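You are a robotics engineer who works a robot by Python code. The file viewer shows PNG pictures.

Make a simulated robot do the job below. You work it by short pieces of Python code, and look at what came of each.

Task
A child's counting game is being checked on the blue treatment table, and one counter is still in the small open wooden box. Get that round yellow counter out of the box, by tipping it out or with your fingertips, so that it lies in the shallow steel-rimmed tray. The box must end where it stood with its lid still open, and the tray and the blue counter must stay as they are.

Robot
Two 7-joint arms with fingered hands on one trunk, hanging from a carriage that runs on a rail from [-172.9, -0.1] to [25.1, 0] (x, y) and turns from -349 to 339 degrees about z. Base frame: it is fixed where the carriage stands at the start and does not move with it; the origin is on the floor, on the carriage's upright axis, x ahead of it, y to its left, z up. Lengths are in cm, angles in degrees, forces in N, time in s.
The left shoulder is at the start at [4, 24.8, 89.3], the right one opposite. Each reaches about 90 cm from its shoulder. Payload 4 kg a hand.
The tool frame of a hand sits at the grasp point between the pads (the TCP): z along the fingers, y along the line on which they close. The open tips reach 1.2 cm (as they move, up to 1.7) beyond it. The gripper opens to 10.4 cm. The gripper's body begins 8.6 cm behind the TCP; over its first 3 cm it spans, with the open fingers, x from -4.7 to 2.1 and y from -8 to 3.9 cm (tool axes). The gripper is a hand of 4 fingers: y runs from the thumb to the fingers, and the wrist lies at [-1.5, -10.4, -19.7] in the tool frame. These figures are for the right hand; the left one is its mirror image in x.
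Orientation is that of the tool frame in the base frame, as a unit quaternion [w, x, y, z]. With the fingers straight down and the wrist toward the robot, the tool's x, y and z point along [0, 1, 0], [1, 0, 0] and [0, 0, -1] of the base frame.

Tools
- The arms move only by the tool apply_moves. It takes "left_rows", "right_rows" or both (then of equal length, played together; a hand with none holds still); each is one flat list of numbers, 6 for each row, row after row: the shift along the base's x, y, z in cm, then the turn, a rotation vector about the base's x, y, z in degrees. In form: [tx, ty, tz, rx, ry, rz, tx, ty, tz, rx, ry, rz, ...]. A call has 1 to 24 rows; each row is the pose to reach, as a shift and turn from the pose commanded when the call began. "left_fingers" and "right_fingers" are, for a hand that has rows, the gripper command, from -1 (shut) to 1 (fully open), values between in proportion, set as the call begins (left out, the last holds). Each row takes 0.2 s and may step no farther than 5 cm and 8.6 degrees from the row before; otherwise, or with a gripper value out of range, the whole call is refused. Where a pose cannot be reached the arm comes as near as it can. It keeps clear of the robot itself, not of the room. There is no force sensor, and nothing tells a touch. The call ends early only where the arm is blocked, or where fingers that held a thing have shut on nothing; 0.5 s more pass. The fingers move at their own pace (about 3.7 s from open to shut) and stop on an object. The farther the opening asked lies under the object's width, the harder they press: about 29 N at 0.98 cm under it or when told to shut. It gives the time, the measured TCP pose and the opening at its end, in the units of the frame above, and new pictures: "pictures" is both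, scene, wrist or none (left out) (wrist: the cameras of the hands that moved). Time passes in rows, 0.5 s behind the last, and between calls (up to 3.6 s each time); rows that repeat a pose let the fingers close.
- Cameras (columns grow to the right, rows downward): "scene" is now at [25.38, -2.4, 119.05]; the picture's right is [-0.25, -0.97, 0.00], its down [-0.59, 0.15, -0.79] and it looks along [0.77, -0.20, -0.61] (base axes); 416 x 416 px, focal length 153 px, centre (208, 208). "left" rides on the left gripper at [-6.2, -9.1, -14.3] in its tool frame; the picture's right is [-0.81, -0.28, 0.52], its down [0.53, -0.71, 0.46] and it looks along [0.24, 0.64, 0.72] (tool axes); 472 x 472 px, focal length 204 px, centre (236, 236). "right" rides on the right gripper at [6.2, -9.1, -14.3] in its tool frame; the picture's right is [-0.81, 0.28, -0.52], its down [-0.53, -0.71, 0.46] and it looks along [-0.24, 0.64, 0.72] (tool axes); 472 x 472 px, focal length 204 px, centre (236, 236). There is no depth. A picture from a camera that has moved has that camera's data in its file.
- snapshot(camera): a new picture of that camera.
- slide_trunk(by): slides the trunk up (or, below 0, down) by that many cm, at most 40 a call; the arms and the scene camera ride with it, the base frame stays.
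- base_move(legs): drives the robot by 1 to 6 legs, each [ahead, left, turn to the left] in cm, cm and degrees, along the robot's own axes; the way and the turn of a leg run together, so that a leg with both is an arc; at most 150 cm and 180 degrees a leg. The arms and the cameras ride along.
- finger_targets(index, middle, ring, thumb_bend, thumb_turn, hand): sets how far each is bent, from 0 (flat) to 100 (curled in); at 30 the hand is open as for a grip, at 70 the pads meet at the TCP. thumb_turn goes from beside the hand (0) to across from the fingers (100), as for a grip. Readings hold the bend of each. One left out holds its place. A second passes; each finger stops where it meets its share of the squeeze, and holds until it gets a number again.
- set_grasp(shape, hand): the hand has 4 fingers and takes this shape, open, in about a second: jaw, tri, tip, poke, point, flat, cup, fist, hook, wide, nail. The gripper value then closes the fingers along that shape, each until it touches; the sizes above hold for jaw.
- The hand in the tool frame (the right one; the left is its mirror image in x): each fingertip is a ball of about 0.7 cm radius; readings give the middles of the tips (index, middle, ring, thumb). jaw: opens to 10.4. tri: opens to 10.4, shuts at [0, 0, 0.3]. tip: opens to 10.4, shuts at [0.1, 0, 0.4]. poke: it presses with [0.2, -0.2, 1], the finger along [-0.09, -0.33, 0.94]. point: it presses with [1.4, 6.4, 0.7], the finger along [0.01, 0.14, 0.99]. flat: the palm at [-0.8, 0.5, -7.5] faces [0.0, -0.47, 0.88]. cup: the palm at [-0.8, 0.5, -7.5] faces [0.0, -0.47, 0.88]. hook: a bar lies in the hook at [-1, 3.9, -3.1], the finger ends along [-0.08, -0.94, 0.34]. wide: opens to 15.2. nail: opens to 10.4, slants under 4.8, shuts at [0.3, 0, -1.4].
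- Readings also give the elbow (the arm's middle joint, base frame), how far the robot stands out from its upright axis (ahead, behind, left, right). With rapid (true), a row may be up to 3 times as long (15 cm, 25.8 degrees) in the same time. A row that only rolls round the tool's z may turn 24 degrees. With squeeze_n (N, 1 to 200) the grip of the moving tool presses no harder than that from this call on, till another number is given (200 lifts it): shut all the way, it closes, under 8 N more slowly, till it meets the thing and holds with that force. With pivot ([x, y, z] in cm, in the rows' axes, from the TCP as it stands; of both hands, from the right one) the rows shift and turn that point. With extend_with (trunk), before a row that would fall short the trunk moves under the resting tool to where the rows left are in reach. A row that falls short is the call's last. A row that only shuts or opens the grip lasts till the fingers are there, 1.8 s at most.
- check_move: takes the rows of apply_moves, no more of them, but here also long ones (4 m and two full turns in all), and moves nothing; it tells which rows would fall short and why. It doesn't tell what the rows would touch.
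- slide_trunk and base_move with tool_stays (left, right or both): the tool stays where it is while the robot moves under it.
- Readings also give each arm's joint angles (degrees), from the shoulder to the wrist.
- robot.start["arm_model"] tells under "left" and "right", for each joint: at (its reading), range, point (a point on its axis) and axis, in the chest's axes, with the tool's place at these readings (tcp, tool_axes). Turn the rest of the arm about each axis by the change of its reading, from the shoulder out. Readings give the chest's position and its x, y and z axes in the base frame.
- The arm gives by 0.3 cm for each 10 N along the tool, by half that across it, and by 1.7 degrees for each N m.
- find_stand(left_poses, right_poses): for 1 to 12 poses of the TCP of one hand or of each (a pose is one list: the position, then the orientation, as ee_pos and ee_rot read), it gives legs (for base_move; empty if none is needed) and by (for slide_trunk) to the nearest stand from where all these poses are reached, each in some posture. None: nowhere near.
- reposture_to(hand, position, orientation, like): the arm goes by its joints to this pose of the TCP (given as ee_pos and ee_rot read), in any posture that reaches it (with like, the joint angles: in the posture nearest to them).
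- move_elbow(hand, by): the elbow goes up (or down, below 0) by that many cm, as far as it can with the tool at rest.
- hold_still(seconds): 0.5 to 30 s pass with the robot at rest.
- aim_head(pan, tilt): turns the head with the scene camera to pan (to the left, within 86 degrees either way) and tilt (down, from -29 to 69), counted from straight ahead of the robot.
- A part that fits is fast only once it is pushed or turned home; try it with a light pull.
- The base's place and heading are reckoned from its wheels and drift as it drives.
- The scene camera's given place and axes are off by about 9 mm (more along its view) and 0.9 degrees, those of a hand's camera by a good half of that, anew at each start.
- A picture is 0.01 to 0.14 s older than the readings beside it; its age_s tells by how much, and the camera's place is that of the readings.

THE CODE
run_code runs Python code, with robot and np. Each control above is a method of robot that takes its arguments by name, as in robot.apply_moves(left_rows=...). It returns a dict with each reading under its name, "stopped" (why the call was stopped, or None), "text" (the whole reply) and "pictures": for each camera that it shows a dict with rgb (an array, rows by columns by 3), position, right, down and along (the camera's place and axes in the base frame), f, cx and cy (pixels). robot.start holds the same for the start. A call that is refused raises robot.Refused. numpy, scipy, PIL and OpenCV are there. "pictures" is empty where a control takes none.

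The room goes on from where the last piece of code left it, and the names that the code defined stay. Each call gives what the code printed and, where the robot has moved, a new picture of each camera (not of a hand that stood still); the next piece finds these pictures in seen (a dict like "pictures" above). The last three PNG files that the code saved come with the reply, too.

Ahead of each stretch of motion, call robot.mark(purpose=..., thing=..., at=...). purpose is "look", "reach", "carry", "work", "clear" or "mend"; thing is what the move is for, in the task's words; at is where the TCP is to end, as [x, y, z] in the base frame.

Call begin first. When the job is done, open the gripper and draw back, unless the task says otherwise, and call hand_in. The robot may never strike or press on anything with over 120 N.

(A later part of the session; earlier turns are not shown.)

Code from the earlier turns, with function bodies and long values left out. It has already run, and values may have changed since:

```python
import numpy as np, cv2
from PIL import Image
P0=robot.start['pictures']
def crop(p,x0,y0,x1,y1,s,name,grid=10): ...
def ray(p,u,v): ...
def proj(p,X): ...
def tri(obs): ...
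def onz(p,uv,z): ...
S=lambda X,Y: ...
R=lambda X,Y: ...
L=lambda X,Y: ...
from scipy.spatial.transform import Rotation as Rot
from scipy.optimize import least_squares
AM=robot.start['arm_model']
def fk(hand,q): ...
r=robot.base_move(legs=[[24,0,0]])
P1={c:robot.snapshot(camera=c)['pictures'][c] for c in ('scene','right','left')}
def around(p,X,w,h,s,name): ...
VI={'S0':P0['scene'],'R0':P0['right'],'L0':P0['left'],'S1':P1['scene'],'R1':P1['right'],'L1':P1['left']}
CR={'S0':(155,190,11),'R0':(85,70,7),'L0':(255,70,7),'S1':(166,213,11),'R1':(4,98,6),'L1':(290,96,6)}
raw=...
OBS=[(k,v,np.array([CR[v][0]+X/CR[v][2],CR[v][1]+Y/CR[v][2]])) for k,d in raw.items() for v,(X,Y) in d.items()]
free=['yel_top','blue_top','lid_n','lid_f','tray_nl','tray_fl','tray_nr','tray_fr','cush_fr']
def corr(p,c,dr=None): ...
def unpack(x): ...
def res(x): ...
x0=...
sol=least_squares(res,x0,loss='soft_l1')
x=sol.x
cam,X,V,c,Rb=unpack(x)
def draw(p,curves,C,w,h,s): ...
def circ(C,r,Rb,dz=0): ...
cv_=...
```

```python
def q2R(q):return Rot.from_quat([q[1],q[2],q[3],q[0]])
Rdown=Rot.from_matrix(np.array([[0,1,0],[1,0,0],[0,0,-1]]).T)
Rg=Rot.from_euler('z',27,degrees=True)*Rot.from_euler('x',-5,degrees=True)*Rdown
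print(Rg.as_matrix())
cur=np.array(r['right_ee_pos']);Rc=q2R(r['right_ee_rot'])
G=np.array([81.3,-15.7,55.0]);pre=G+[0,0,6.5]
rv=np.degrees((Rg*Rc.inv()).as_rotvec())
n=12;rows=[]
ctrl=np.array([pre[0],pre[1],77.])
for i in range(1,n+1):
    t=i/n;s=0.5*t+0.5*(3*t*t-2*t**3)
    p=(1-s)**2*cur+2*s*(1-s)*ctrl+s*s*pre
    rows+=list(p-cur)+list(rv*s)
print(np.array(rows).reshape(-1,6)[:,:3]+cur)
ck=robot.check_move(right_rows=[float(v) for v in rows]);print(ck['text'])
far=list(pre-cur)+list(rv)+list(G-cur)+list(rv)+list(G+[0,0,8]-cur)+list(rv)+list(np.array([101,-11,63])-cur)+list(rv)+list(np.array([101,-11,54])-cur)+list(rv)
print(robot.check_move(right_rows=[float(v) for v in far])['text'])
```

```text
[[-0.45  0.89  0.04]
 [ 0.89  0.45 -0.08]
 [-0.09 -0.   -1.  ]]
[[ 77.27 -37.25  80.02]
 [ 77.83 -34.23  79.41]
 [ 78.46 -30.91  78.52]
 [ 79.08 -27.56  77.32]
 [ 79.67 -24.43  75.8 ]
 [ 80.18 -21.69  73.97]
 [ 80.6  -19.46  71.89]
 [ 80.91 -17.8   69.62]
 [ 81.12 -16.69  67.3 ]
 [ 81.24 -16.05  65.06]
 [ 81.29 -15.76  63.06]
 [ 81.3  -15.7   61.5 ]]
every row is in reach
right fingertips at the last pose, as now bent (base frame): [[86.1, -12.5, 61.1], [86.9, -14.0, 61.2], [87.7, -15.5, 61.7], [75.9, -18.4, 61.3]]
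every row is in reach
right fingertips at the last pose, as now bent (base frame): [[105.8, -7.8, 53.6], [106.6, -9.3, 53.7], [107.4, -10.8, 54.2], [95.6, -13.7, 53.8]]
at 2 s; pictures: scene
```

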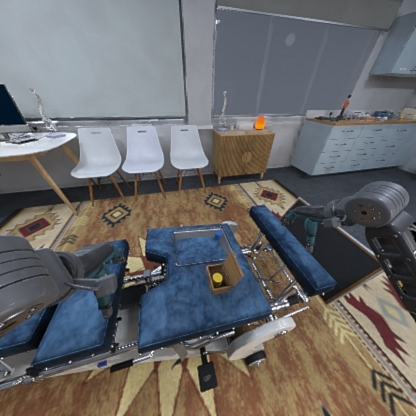

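```python
robot.mark(purpose="reach",thing="round yellow counter",at=[float(v) for v in pre])
r=robot.set_grasp(shape="tip",hand="right")
print(r['right_fingertips'],r['right_bend'],r['right_ee_pos'])
r=robot.apply_moves(right_rows=[float(v) for v in rows],right_fingers=0.04,pictures="both")
print(r['text'])
P2={c_:robot.snapshot(camera=c_)['pictures'][c_] for c_ in ('scene','right','left')}
r2=r
def tips(r):
    return np.array(r['right_ee_pos'])+q2R(r['right_ee_rot']).apply(np.array(r['right_fingertips']))
def ball(p,C,rad=.7):
    d=C-np.array(p['position']);d/=np.linalg.norm(d);a=np.cross(d,[0,0,1.]);a/=np.linalg.norm(a);b=np.cross(d,a)
    return [C+rad*(a*np.cos(t)+b*np.sin(t)) for t in np.linspace(0,2*np.pi,24)]
print(tips(r))
pr=corr(P2['right'],cam['R']);pl=corr(P2['left'],cam['L']);ps=corr(P2['scene'],cam['S'])
Image.fromarray(draw(pr,cv_+[ball(pr,t) for t in tips(r)],c+[0,0,3],200,200,5)).save('a.png')
Image.fromarray(draw(pl,cv_+[ball(pl,t) for t in tips(r)],c+[0,0,5],125,170,6)).save('b.png')
Image.fromarray(draw(ps,cv_+[ball(ps,t) for t in tips(r)],c+[0,0,5],80,80,10)).save('c.png')
```

```text
[[0.03, 5.82, 0.3], [-0.9, -0.35, -4.52], [-2.47, -0.71, -5.0], [0.01, -5.92, 0.17]] [31.0, 92.0, 92.0, 30.0, 97.0] [76.76, -39.56, 80.31]
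time: 6.0
left_ee_pos: [71.73, 12.8, 83.61]
left_ee_rot: [0.0, 0.708, 0.707, -0.001]
left_grip_width: 10.39
left_shape: jaw
left_bend: [30.0, 30.0, 30.0, 30.0, 97.0]
left_fingertips: [[-0.65, 5.84, 0.25], [1.11, 5.87, 0.31], [2.79, 5.9, 0.01], [0.04, -5.92, 0.07]]
left_joint angles: [70.2, 34.7, -44.1, 122.8, 53.0, -115.2, 60.7]
left_elbow: [54.78, 41.78, 81.82]
right_ee_pos: [81.18, -15.66, 61.49]
right_ee_rot: [0.037, 0.522, 0.852, -0.023]
right_grip_width: 5.24
right_shape: tip
right_bend: [49.0, 93.0, 95.0, 50.0, 100.0]
right_fingertips: [[0.01, 3.48, 0.48], [-0.93, -0.36, -4.64], [-2.5, -0.68, -5.54], [0.01, -3.52, 0.34]]
right_joint angles: [37.8, 35.0, -37.6, 107.7, 38.0, -79.0, 14.8]
right_elbow: [46.49, -41.9, 69.22]
right joints allow a turn about the tool's z of: [70.0, -180.0]
trunk travel left (down, up): [-9.5, 66.8]
robot x, y, heading: [23.6, -0.23, 0.1]
stands out: [62.2, 9.4, 49.5, 50.0]
chest position: [23.79, 0.0, 89.32]
chest axes: [[1.0, 0.0, 0.0], [0.0, 1.0, 0.0], [0.0, 0.0, 1.0]]
head pan, tilt: [-14.3, 37.4]
[[ 84.29 -14.11  61.01]
 [ 81.1  -16.29  66.19]
 [ 81.49 -17.76  67.23]
 [ 78.05 -17.28  61.15]]
at 6 s; pictures: scene, right, a.png, b.png, c.png
```

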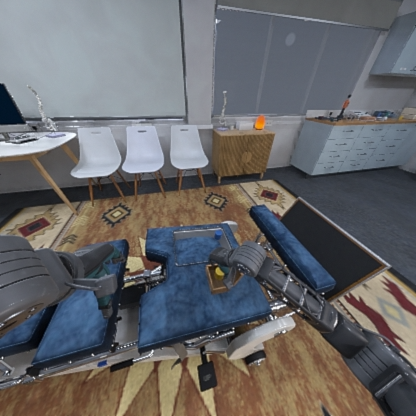

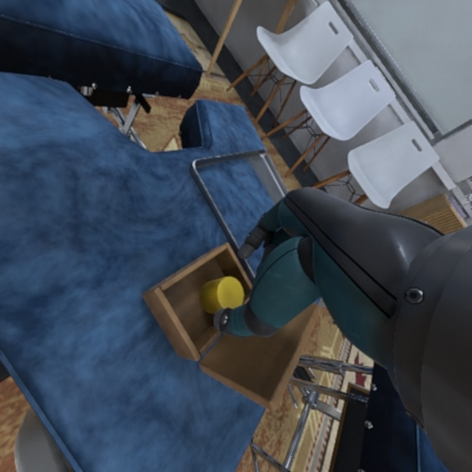

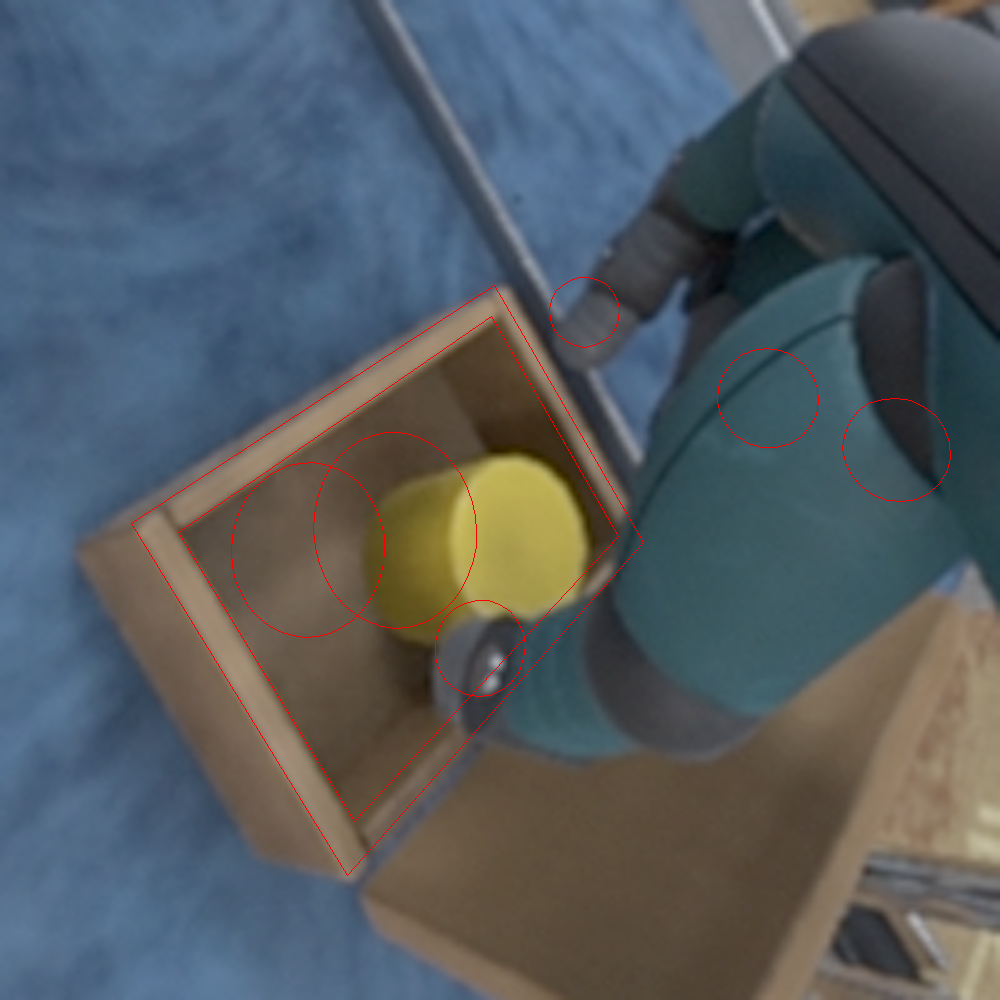

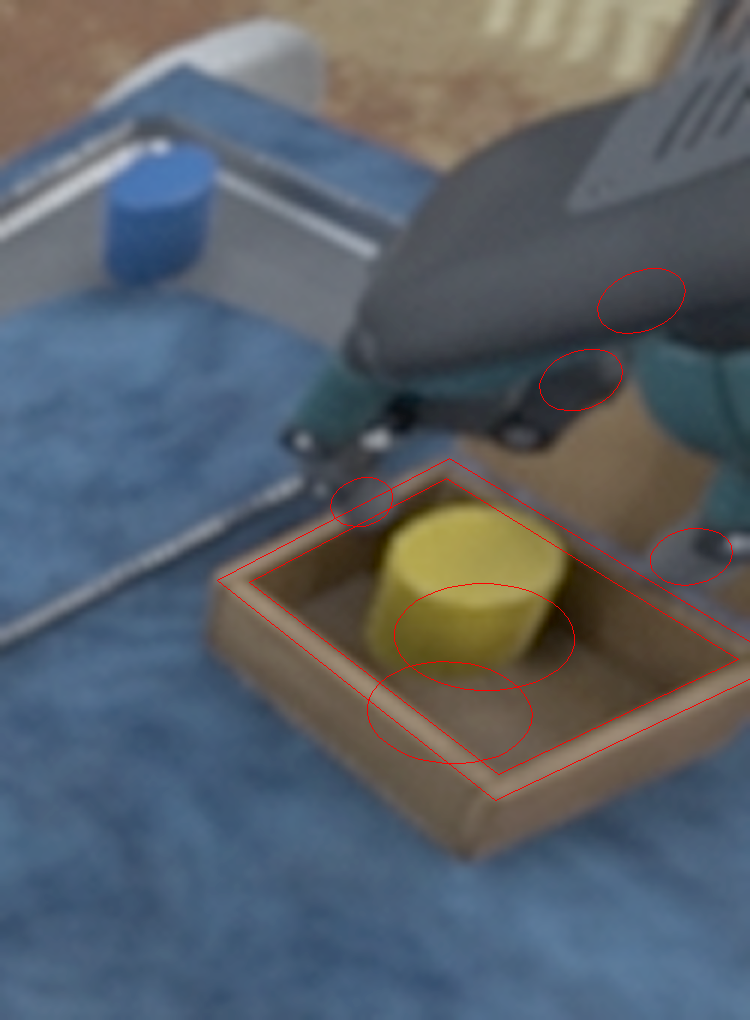

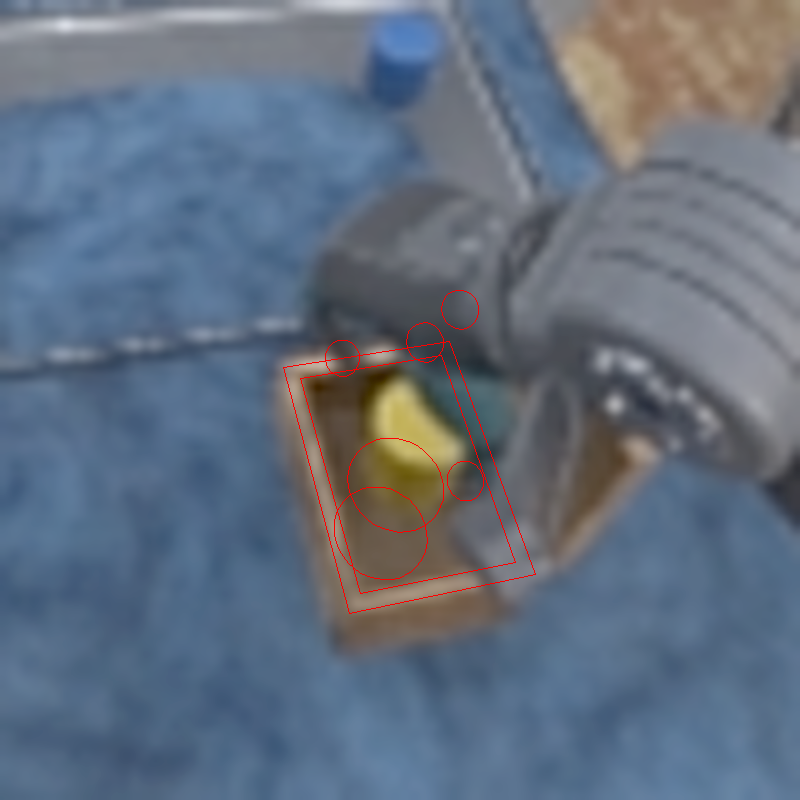

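```python
P2={c_:robot.snapshot(camera=c_)['pictures'][c_] for c_ in ('scene','right','left')}
def cropg(p,x0,y0,x1,y1,s,name):
    q=dict(p,rgb=(255*(p['rgb']/255.)**.7).astype(np.uint8));crop(q,x0,y0,x1,y1,s,name)
cropg(P2['right'],135,225,285,385,7,'a.png')
cropg(P2['left'],372,150,472,250,10,'b.png')
cropg(P2['scene'],195,250,255,305,14,'c.png')
```

```text
at 6 s; pictures: a.png, b.png, c.png
```

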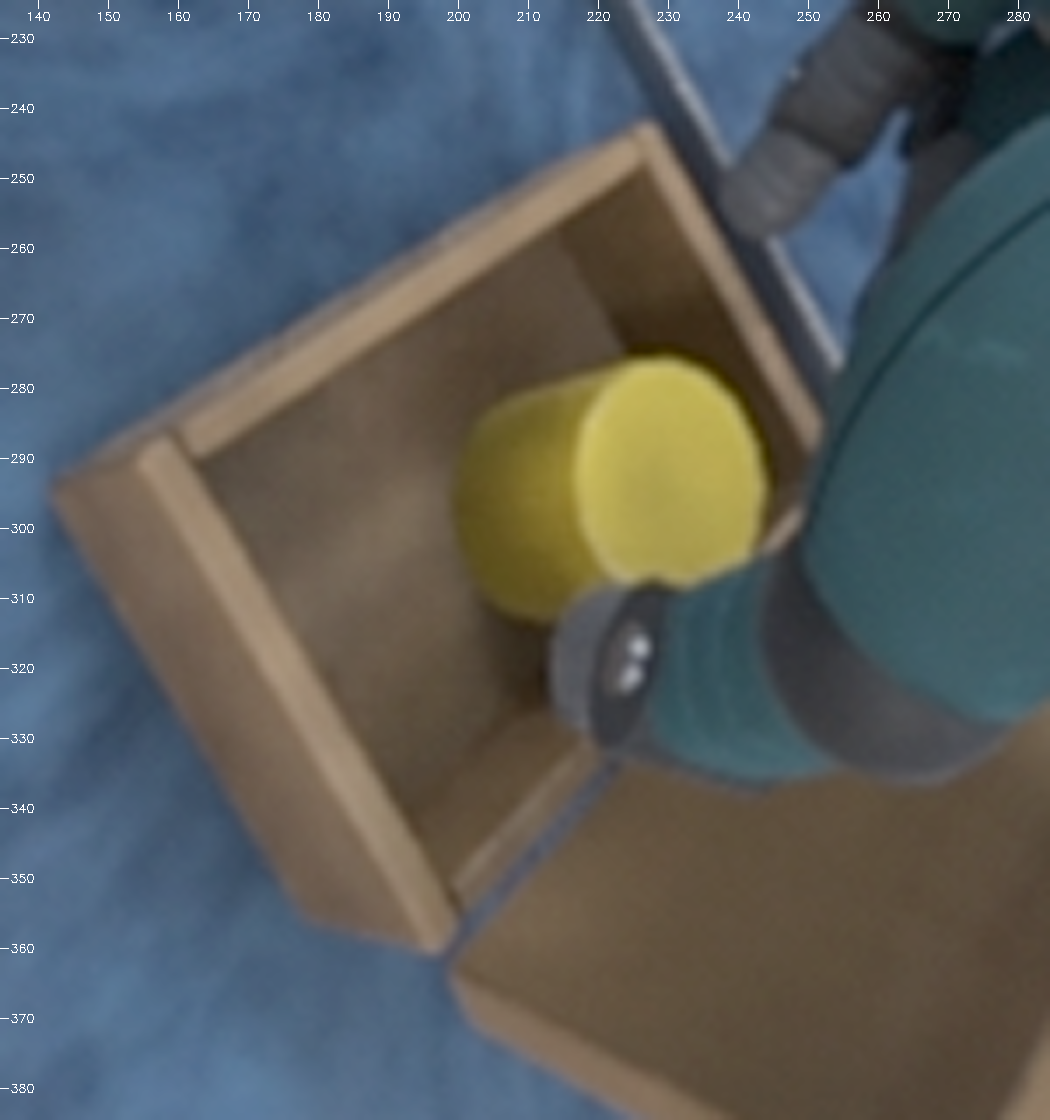

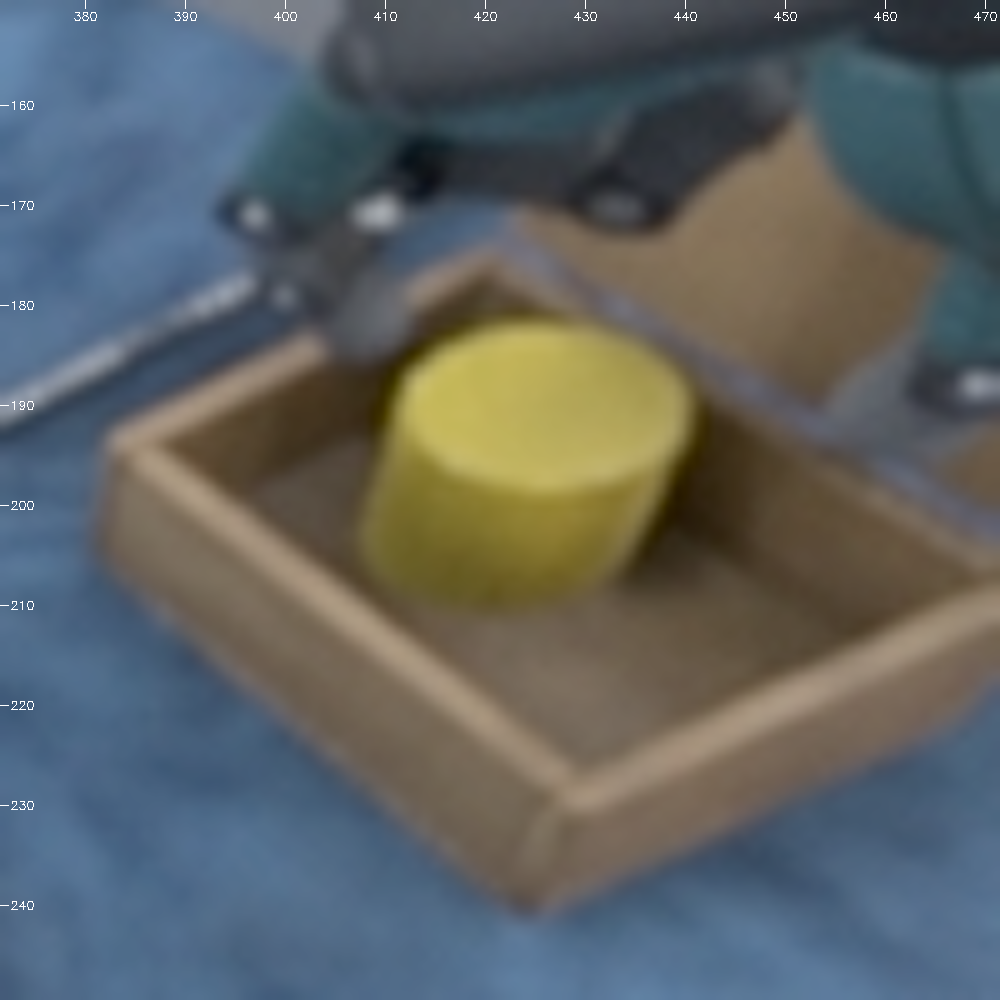

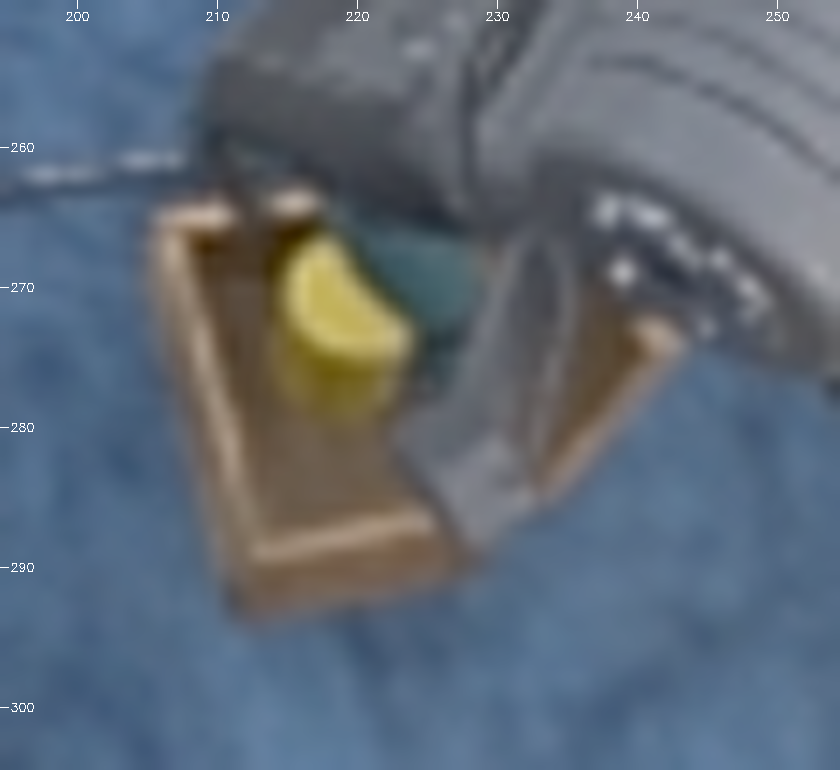

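```python
VI.update(R2=P2['right'],L2=P2['left'],S2=P2['scene']);CR.update(R2=(135,225,7),L2=(372,150,10),S2=(195,250,14))
raw['yel2']=dict(R2=(672,475),L2=(547,406))
raw['nl_top'].update(R2=(138,453),L2=(570,808));raw['fl_top'].update(R2=(650,118),L2=(106,442))
raw['nr_top'].update(R2=(436,957));raw['nl_bot'].update(R2=(50,490),L2=(524,920));raw['nr_bot'].update(R2=(305,918))
raw['nl_in'].update(R2=(200,459),L2=(575,768));raw['fl_in'].update(R2=(645,163),L2=(160,446));raw['nr_in'].update(R2=(447,885))
raw['fl_bot'].update(L2=(94,552))
raw['tray_nl']['R2']=((193.5-135)*7,(163.5-225)*7)
OBS=[(k,v,np.array([CR[v][0]+X_/CR[v][2],CR[v][1]+Y/CR[v][2]])) for k,d in raw.items() for v,(X_,Y) in d.items()]
free.append('yel2')
T2=tips(r2)
def res2(x):
    cam,X,V,c,Rb=unpack(x)
    return np.r_[res(x),(proj(V['L2'],T2[0])-[372+36.2,150+31.5])/1.0]
sol=least_squares(res2,np.r_[x,84,-17,55.6],loss='soft_l1');x=sol.x
cam,X,V,c,Rb=unpack(x)
print(np.sqrt(np.mean(sol.fun**2)),cam,x[18:21]);print('box',x[21:31])
for k in free:print(k,X[k],'box frame',Rb.T@(X[k]-c))
print('sd',np.sqrt(np.diag(np.linalg.inv(sol.jac.T@sol.jac)))[-3:])
boxc=[[X[k+s] for k in('nl','fl','fr','nr')] for s in('_top','_in')]
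cv_=boxc+[circ(X['yel2'],2.1,Rb),circ(X['yel2'],2.1,Rb,-3.9)]
Image.fromarray(draw(V['R2'],cv_+[ball(V['R2'],t) for t in T2],c+[0,0,3],160,160,6)).save('a.png')
Image.fromarray(draw(V['L2'],cv_+[ball(V['L2'],t) for t in T2],c+[0,0,3],100,100,9)).save('b.png')
print(P2['right']['position'], np.array(r2['right_ee_pos'])+q2R(r2['right_ee_rot']).apply([6.2,-9.1,-14.3]))
```

```text
0.9799027832093965 {'S': array([ 0.13,  0.18,  1.9 , -0.24,  0.31, -0.76]), 'R': array([-0.04, -0.38,  0.09,  0.08, -0.22,  0.37]), 'L': array([ 0.1 ,  0.01, -0.17,  0.01, -0.37, -0.04])} [-0.25 -0.04 -0.  ]
box [ 82.38 -16.32  55.05   6.81  -0.56   0.1    5.44   3.99   3.77   0.61]
yel_top [ 81.27 -15.59  55.92] box frame [-1.1   0.83  0.78]
blue_top [106.39 -24.03  54.64] box frame [24.   -7.76  0.28]
lid_n [ 76.82 -23.97  62.08] box frame [-5.5  -6.75  7.93]
lid_f [ 87.86 -23.85  62.03] box frame [ 5.53 -6.66  7.76]
tray_nl [92.01  0.51 54.51] box frame [ 9.64 16.63 -2.63]
tray_fl [112.75   0.27  55.14] box frame [30.39 16.42 -2.18]
tray_nr [ 91.93 -28.57  50.79] box frame [  9.49 -12.69  -2.88]
tray_fr [114.28 -28.75  50.8 ] box frame [ 31.84 -12.92  -3.06]
cush_fr [119.93 -34.36  47.63] box frame [ 37.45 -18.87  -5.6 ]
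yel2 [ 83.56 -17.43  55.93] box frame [ 1.18 -0.99  0.99]
sd [0.25 0.2  0.35]
[ 69.66 -13.22  75.19] [ 69.71 -13.18  75.2 ]
at 6 s; pictures: a.png, b.png
```

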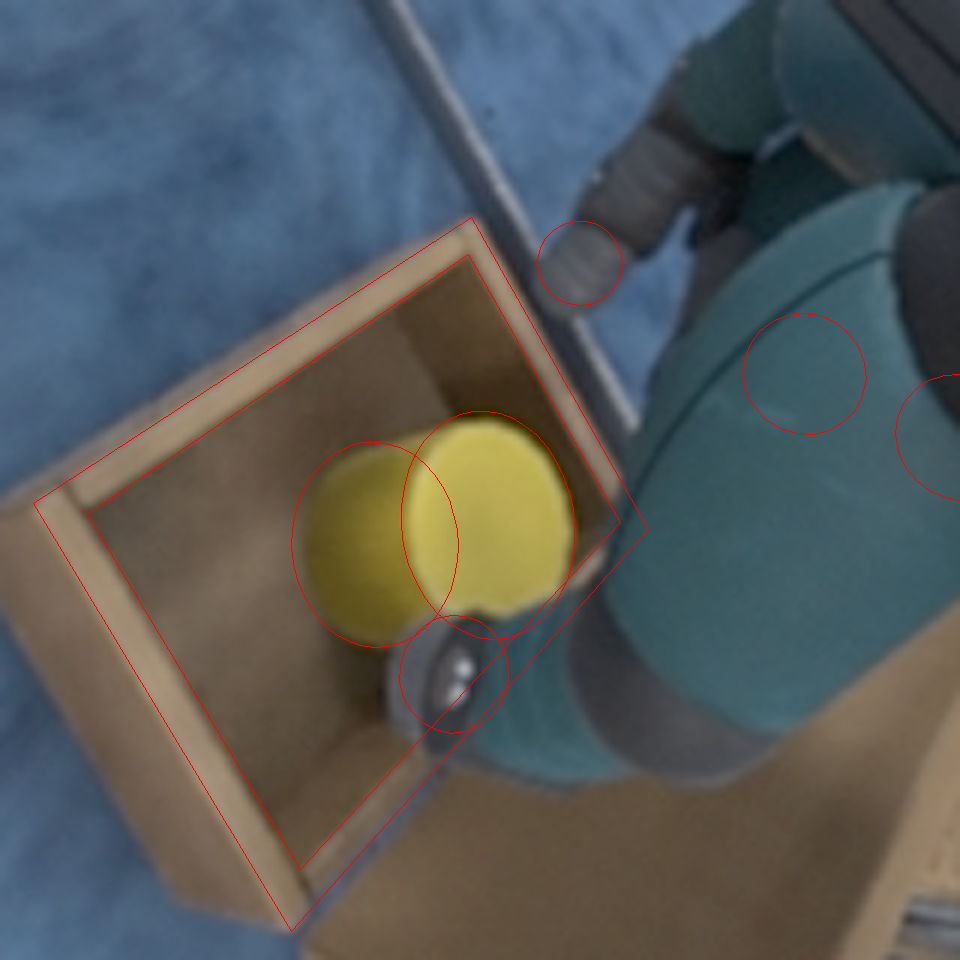

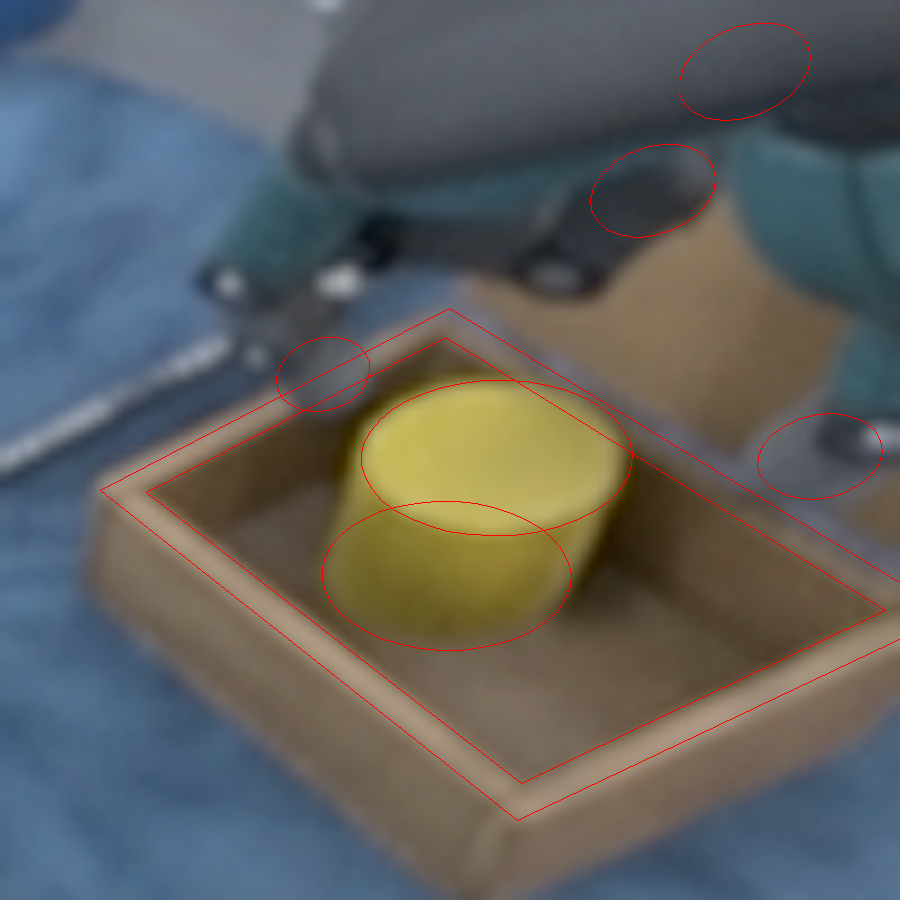

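```python
nb=Rb[:,2]
top=np.array([83.58,-17.43,55.87])
Rg2=Rg*Rot.from_euler('x',-3.5,degrees=True)
print(Rg2.as_matrix())
G=top-0.85*nb-Rg2.apply([0,0,.42])
st=G+2.2*nb
def go(r,target,Rt,n,fingers=None,ctrl=None,**kw):
    cur=np.array(r['right_ee_pos']);Rc=q2R(r['right_ee_rot'])
    rv=np.degrees((Rt*Rc.inv()).as_rotvec()) if Rt is not None else np.zeros(3)
    target=np.array(target,float);ct=(cur+target)/2 if ctrl is None else np.array(ctrl,float)
    rows=[]
    for i in range(1,n+1):
        t=i/n;s=0.5*t+0.5*(3*t*t-2*t**3)
        rows+=list((1-s)**2*cur+2*s*(1-s)*ct+s*s*target-cur)+list(rv*s)
    if fingers is not None:kw['right_fingers']=fingers
    return robot.apply_moves(right_rows=[float(v) for v in rows],**kw)
def look(r,curves,C):
    P={c_:robot.snapshot(camera=c_)['pictures'][c_] for c_ in ('scene','right','left')}
    pr=corr(P['right'],cam['R']);pl=corr(P['left'],cam['L']);T=tips(r)[[0,3]]
    Image.fromarray(draw(pr,curves+[ball(pr,t) for t in T],C,190,190,5)).save('a.png')
    Image.fromarray(draw(pl,curves+[ball(pl,t) for t in T],C,110,110,8)).save('b.png')
    return P
assert Rg2.apply([0,-1,0])[2]<0
print(G,st,[Rb.T@(G+Rg2.apply(t)-c) for t in ([0,3.3,.48],[0,-3.3,.34])])
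robot.mark(purpose="reach",thing="round yellow counter",at=[float(v) for v in G])
r=go(r,st,Rg2,5,fingers=-0.03,ctrl=[st[0]-.4,st[1]+.3,60.5])
print(r['text']);print(tips(r))
P3=look(r,boxc+[circ(top,2.03,Rb),circ(top,2.03,Rb,-3.8)],top);r3=r
```

```text
[[-0.45  0.89  0.09]
 [ 0.89  0.46 -0.05]
 [-0.09  0.06 -0.99]]
[ 83.55 -17.31  55.44] [ 83.53 -17.57  57.63] [array([4.14, 0.5 , 0.01]), array([-1.73, -2.51,  0.17])]
time: 7.4
left_ee_pos: [71.74, 12.79, 83.62]
left_ee_rot: [0.0, 0.708, 0.707, -0.001]
left_grip_width: 10.39
left_shape: jaw
left_bend: [30.0, 30.0, 30.0, 30.0, 97.0]
left_fingertips: [[-0.65, 5.84, 0.25], [1.11, 5.87, 0.31], [2.79, 5.9, 0.01], [0.04, -5.92, 0.07]]
left_joint angles: [70.2, 34.7, -44.1, 122.8, 53.0, -115.2, 60.7]
left_elbow: [54.78, 41.78, 81.82]
right_ee_pos: [83.53, -17.62, 57.73]
right_ee_rot: [0.054, 0.519, 0.853, 0.003]
right_grip_width: 5.15
right_shape: tip
right_bend: [50.0, 93.0, 95.0, 50.0, 100.0]
right_fingertips: [[-0.02, 3.26, 0.39], [-0.93, -0.36, -4.64], [-2.5, -0.68, -5.54], [-0.01, -3.33, 0.27]]
right_joint angles: [34.2, 36.2, -36.9, 102.8, 37.2, -68.6, 10.6]
right_elbow: [45.4, -42.47, 68.14]
right joints allow a turn about the tool's z of: [120.0, -180.0]
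trunk travel left (down, up): [-9.5, 66.8]
robot x, y, heading: [23.6, -0.23, 0.1]
stands out: [64.4, 9.4, 49.5, 50.8]
chest position: [23.79, -0.01, 89.32]
chest axes: [[1.0, 0.0, 0.0], [0.0, 1.0, -0.0001], [0.0, 0.0001, 1.0]]
head pan, tilt: [-14.3, 37.4]
[[ 86.46 -16.15  57.54]
 [ 83.19 -18.37  62.4 ]
 [ 83.54 -19.87  63.42]
 [ 80.61 -19.18  57.26]]
at 7 s; pictures: scene, right, a.png, b.png
```

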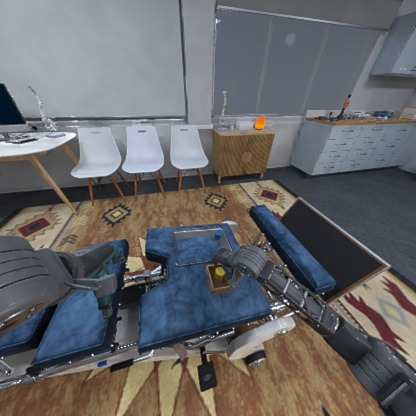

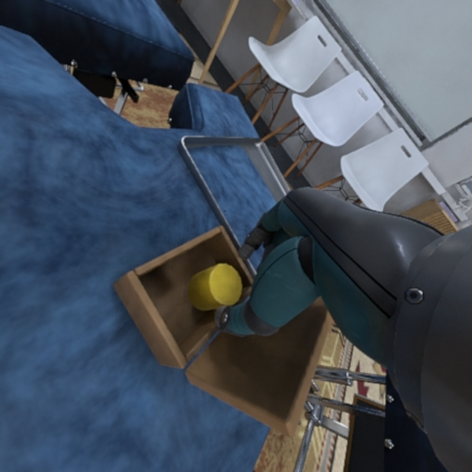

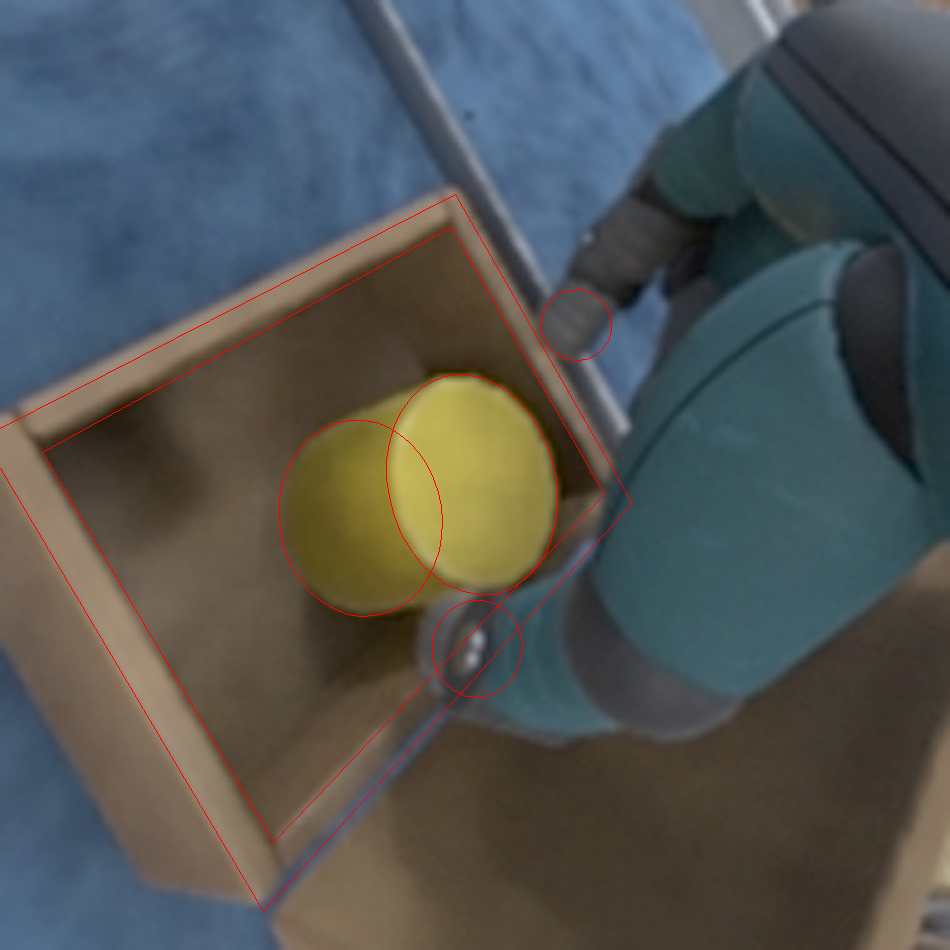

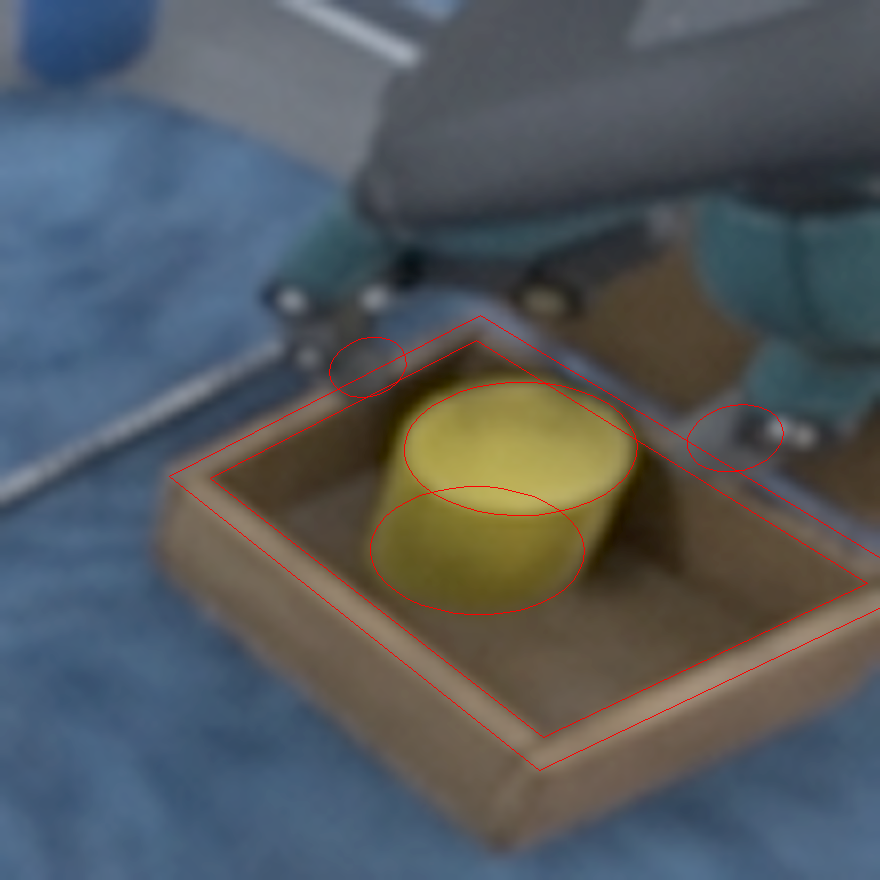

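```python
d=np.array(G)+[0,0.1,-0.1]-st
rows=[]
for s in (.35,.75,1):rows+=list(d*s)+[0,0,0]
r=robot.apply_moves(right_rows=[float(v) for v in rows])
print(r['stopped'],r['right_ee_pos'],r['right_ee_rot'],r['right_grip_width'],r['right_fingertips'])
pchk=robot.snapshot(camera='right')['pictures']['right']
def ymask(p):
    h=cv2.cvtColor(p['rgb'],cv2.COLOR_RGB2HSV);return (h[...,0]>=22)&(h[...,0]<=33)&(h[...,1]>130)&(h[...,2]>110)
m=ymask(pchk);m[:200]=0;m[:,300:]=0
vv,uu=np.nonzero(m);pred=proj(corr(pchk,cam['R']),top);err=np.hypot(uu.mean()-pred[0],vv.mean()-pred[1]);print(uu.mean(),vv.mean(),pred)
if r['stopped'] is None and err<7:
    r=robot.apply_moves(right_rows=[0.]*6,right_fingers=-1,squeeze_n=10)
    print(r['text'])
P4=look(r,boxc+[circ(top,2.03,Rb),circ(top,2.03,Rb,-3.8)],top);r4=r
```

```text
None [83.53, -17.12, 55.3] [0.054, 0.519, 0.853, 0.003] 4.99 [[0.04, 3.04, 0.39], [-0.93, -0.36, -4.64], [-2.5, -0.68, -5.54], [-0.01, -3.33, 0.27]]
235.09349593495935 274.2723577235772 [244.45 278.56]
at 8 s; pictures: scene, right, a.png, b.png
```

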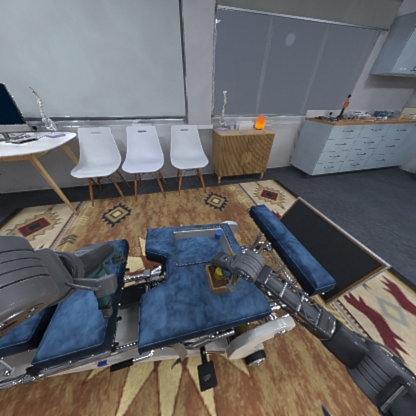

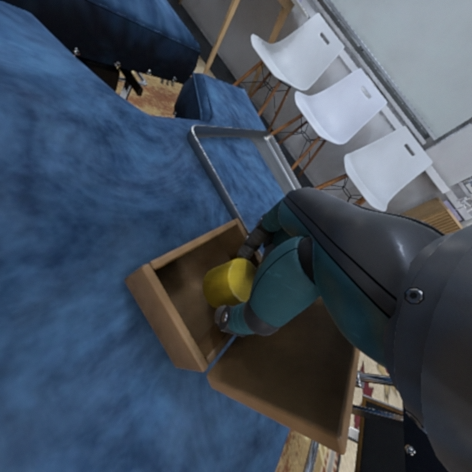

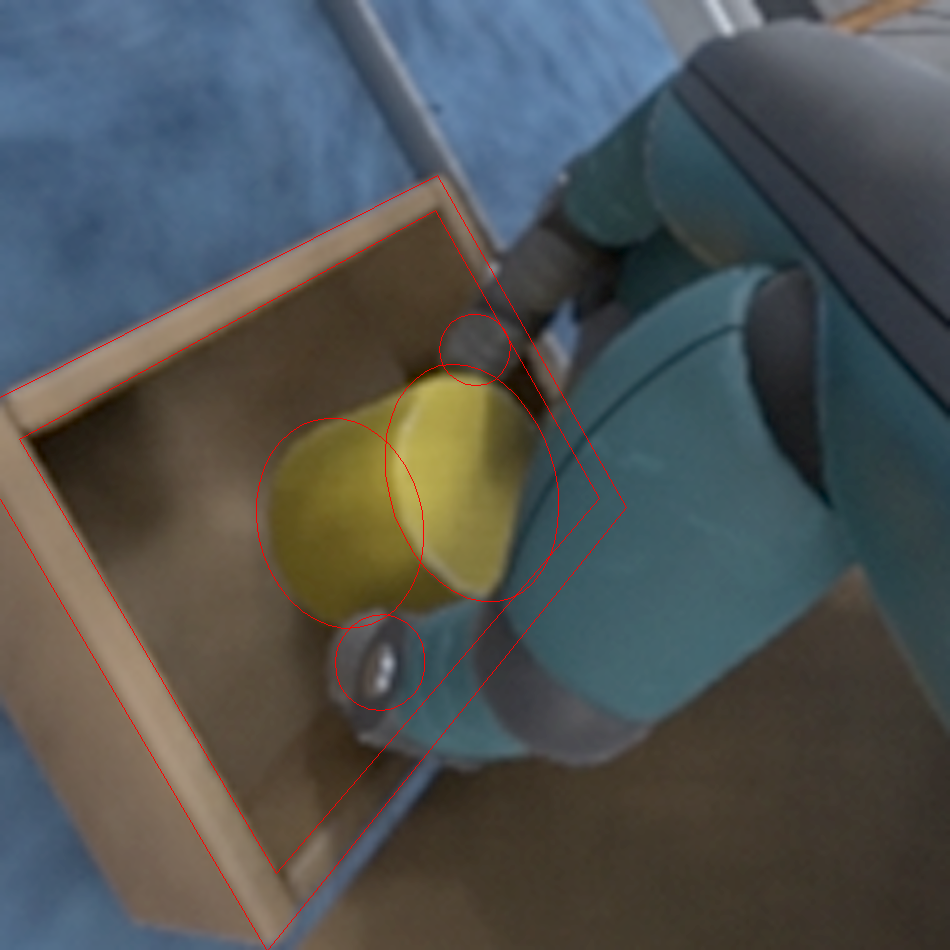

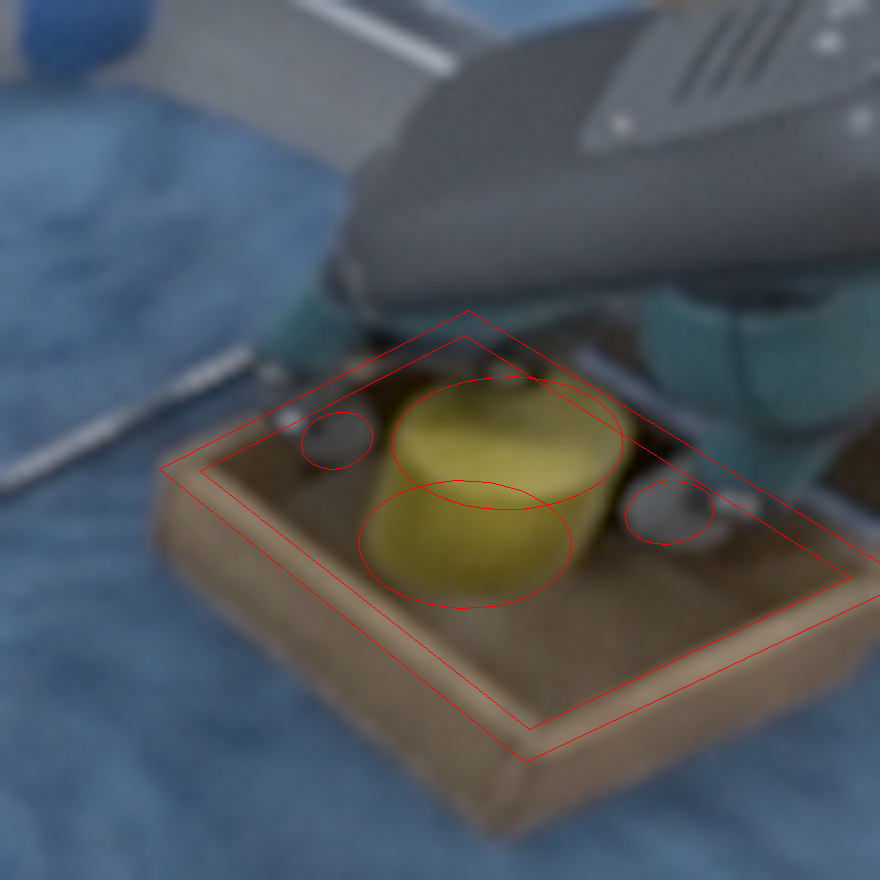

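```python
r=robot.apply_moves(right_rows=[0.]*6,right_fingers=-1,squeeze_n=10)
print(r['text'])
P5=look(r,boxc+[circ(top,2.03,Rb),circ(top,2.03,Rb,-3.8)],top);r5=r
```

```text
time: 9.8
left_ee_pos: [71.74, 12.8, 83.62]
left_ee_rot: [0.0, 0.708, 0.707, -0.001]
left_grip_width: 10.39
left_shape: jaw
left_bend: [30.0, 30.0, 30.0, 30.0, 97.0]
left_fingertips: [[-0.65, 5.84, 0.25], [1.11, 5.87, 0.31], [2.79, 5.9, 0.01], [0.04, -5.92, 0.07]]
left_joint angles: [70.2, 34.7, -44.1, 122.8, 53.0, -115.2, 60.7]
left_elbow: [54.78, 41.78, 81.82]
right_ee_pos: [83.57, -17.11, 55.32]
right_ee_rot: [0.054, 0.519, 0.853, 0.003]
right_grip_width: 3.38
right_shape: tip
right_bend: [57.0, 96.0, 98.0, 57.0, 100.0]
right_fingertips: [[-0.01, 2.42, 0.36], [-0.93, -0.36, -5.31], [-2.54, -0.72, -5.96], [0.02, -2.52, 0.27]]
right_joint angles: [32.7, 35.4, -37.8, 101.3, 35.5, -66.0, 10.6]
right_elbow: [44.66, -42.06, 67.44]
right joints allow a turn about the tool's z of: [130.0, -180.0]
trunk travel left (down, up): [-9.5, 66.8]
robot x, y, heading: [23.6, -0.23, 0.1]
stands out: [64.0, 9.4, 49.5, 50.3]
chest position: [23.79, 0.0, 89.32]
chest axes: [[1.0, 0.0, 0.0], [0.0, 1.0, 0.0], [0.0, 0.0, 1.0]]
head pan, tilt: [-14.3, 37.4]
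at 10 s; pictures: scene, right, a.png, b.png
```

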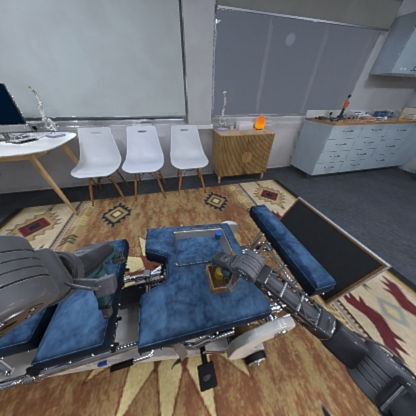

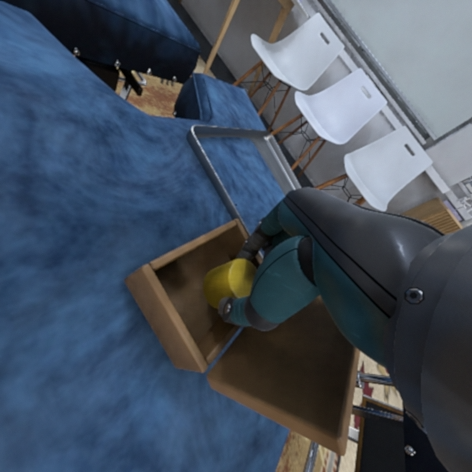

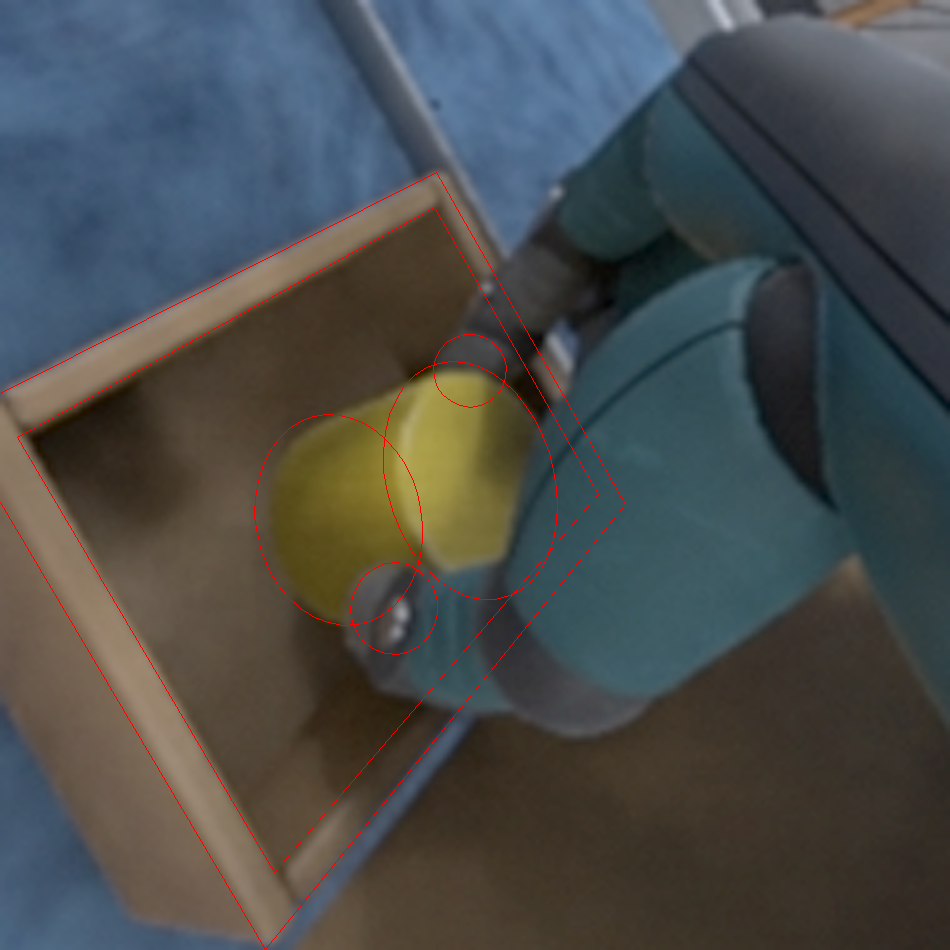

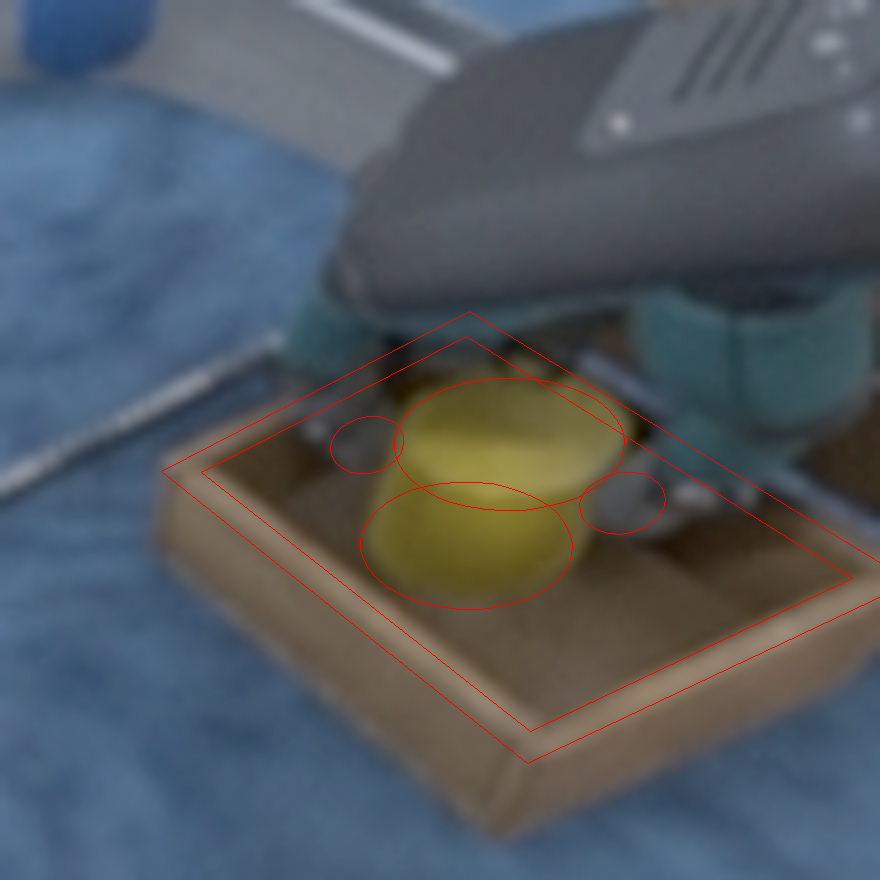

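```python
def uv(v,X_,Y):return np.array([CR[v][0]+X_/CR[v][2],CR[v][1]+Y/CR[v][2]])
# rim lines
rim={'n':[('R1',(100,367)),('R1',(300,490)),('R1',(500,616)),('R1',(780,798)),('L1',(270,695)),('L1',(480,585)),('L1',(630,505)),('L1',(820,403)),('L0',(250,633)),('L0',(600,425)),('R0',(200,345)),('R0',(680,727))],
'f':[('R1',(600,108)),('R1',(688,174)),('R1',(873,321)),('R1',(932,372)),('L1',(100,358)),('L1',(300,238)),('L1',(450,152))],
'l':[('R1',(100,226)),('R1',(250,163)),('R1',(420,90)),('L1',(50,600)),('L1',(120,692))],
'r':[('R1',(930,785)),('R1',(1000,685)),('L1',(620,180)),('L1',(850,283)),('R0',(830,690))]}
def tres(y):
    Rt=Rot.from_rotvec(np.radians(y[3:6])).as_matrix();e=[]
    for k,l in rim.items():
        for v,p in l:
            o,d=ray(V[v],*uv(v,*p));o=Rt.T@(o-y[:3]);d=Rt.T@d;q=o-d*o[2]/d[2]
            e.append({'n':q[0]+y[6],'f':q[0]-y[6],'l':q[1]-y[7],'r':q[1]+y[7]}[k])
    return e
s=least_squares(tres,[103,-14,53,7,0,0,11,15]);y=s.x;print(y,np.std(s.fun))
Rt=Rot.from_rotvec(np.radians(y[3:6])).as_matrix()
print('blue top in tray frame',Rt.T@(X['blue_top']-y[:3]))
edgeR=[(420,145),(520,205),(620,270),(720,345),(800,412),(860,472),(897,530),(900,600),(870,665),(825,725),(780,780)]
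edgeL=[(20,522),(120,457),(220,395),(320,342),(400,310),(550,308),(620,335),(700,378),(770,415)]
for h in (0.6,1,1.2,1.4,1.6,1.8,2.2):
    def pl_(v,l):
        out=[]
        for p in l:
            o,d=ray(V[v],*uv(v,*p));o=Rt.T@(o-y[:3]);d=Rt.T@d;out.append((o-d*(o[2]+h)/d[2])[:2])
        return np.array(out)
    A=pl_('R1',edgeR);B=pl_('L1',edgeL)
    Ad=np.concatenate([np.linspace(A[i],A[i+1],50) for i in range(len(A)-1)])
    print(h,np.array([np.linalg.norm(Ad-b,axis=1).min() for b in B]))
cb=[circ(X['blue_top'],1.7,Rt),circ(X['blue_top'],1.7,Rt,-4.0)]
Image.fromarray(np.hstack([draw(V[v],cb,X['blue_top']-[0,0,2],44,44,10) for v in('R1','L1','L0')])).save('a.png')
```

```text
[102.58 -14.07  53.13   6.57  -0.59   0.27  11.27  15.03] 0.1221495781255298
blue top in tray frame [ 3.79 -9.74  2.61]
0.6 [0.52 0.12 0.15 0.19 0.12 0.65 0.93 1.1  1.04]
1 [0.52 0.13 0.21 0.32 0.34 0.32 0.57 0.74 0.68]
1.2 [0.52 0.14 0.24 0.39 0.45 0.16 0.39 0.56 0.5 ]
1.4 [0.52 0.15 0.27 0.46 0.56 0.01 0.21 0.38 0.32]
1.6 [0.52 0.16 0.3  0.52 0.67 0.17 0.04 0.2  0.14]
1.8 [0.52 0.17 0.34 0.59 0.78 0.34 0.15 0.04 0.04]
2.2 [0.52 0.19 0.43 0.72 1.   0.69 0.51 0.34 0.39]
at 10 s; pictures: a.png
```

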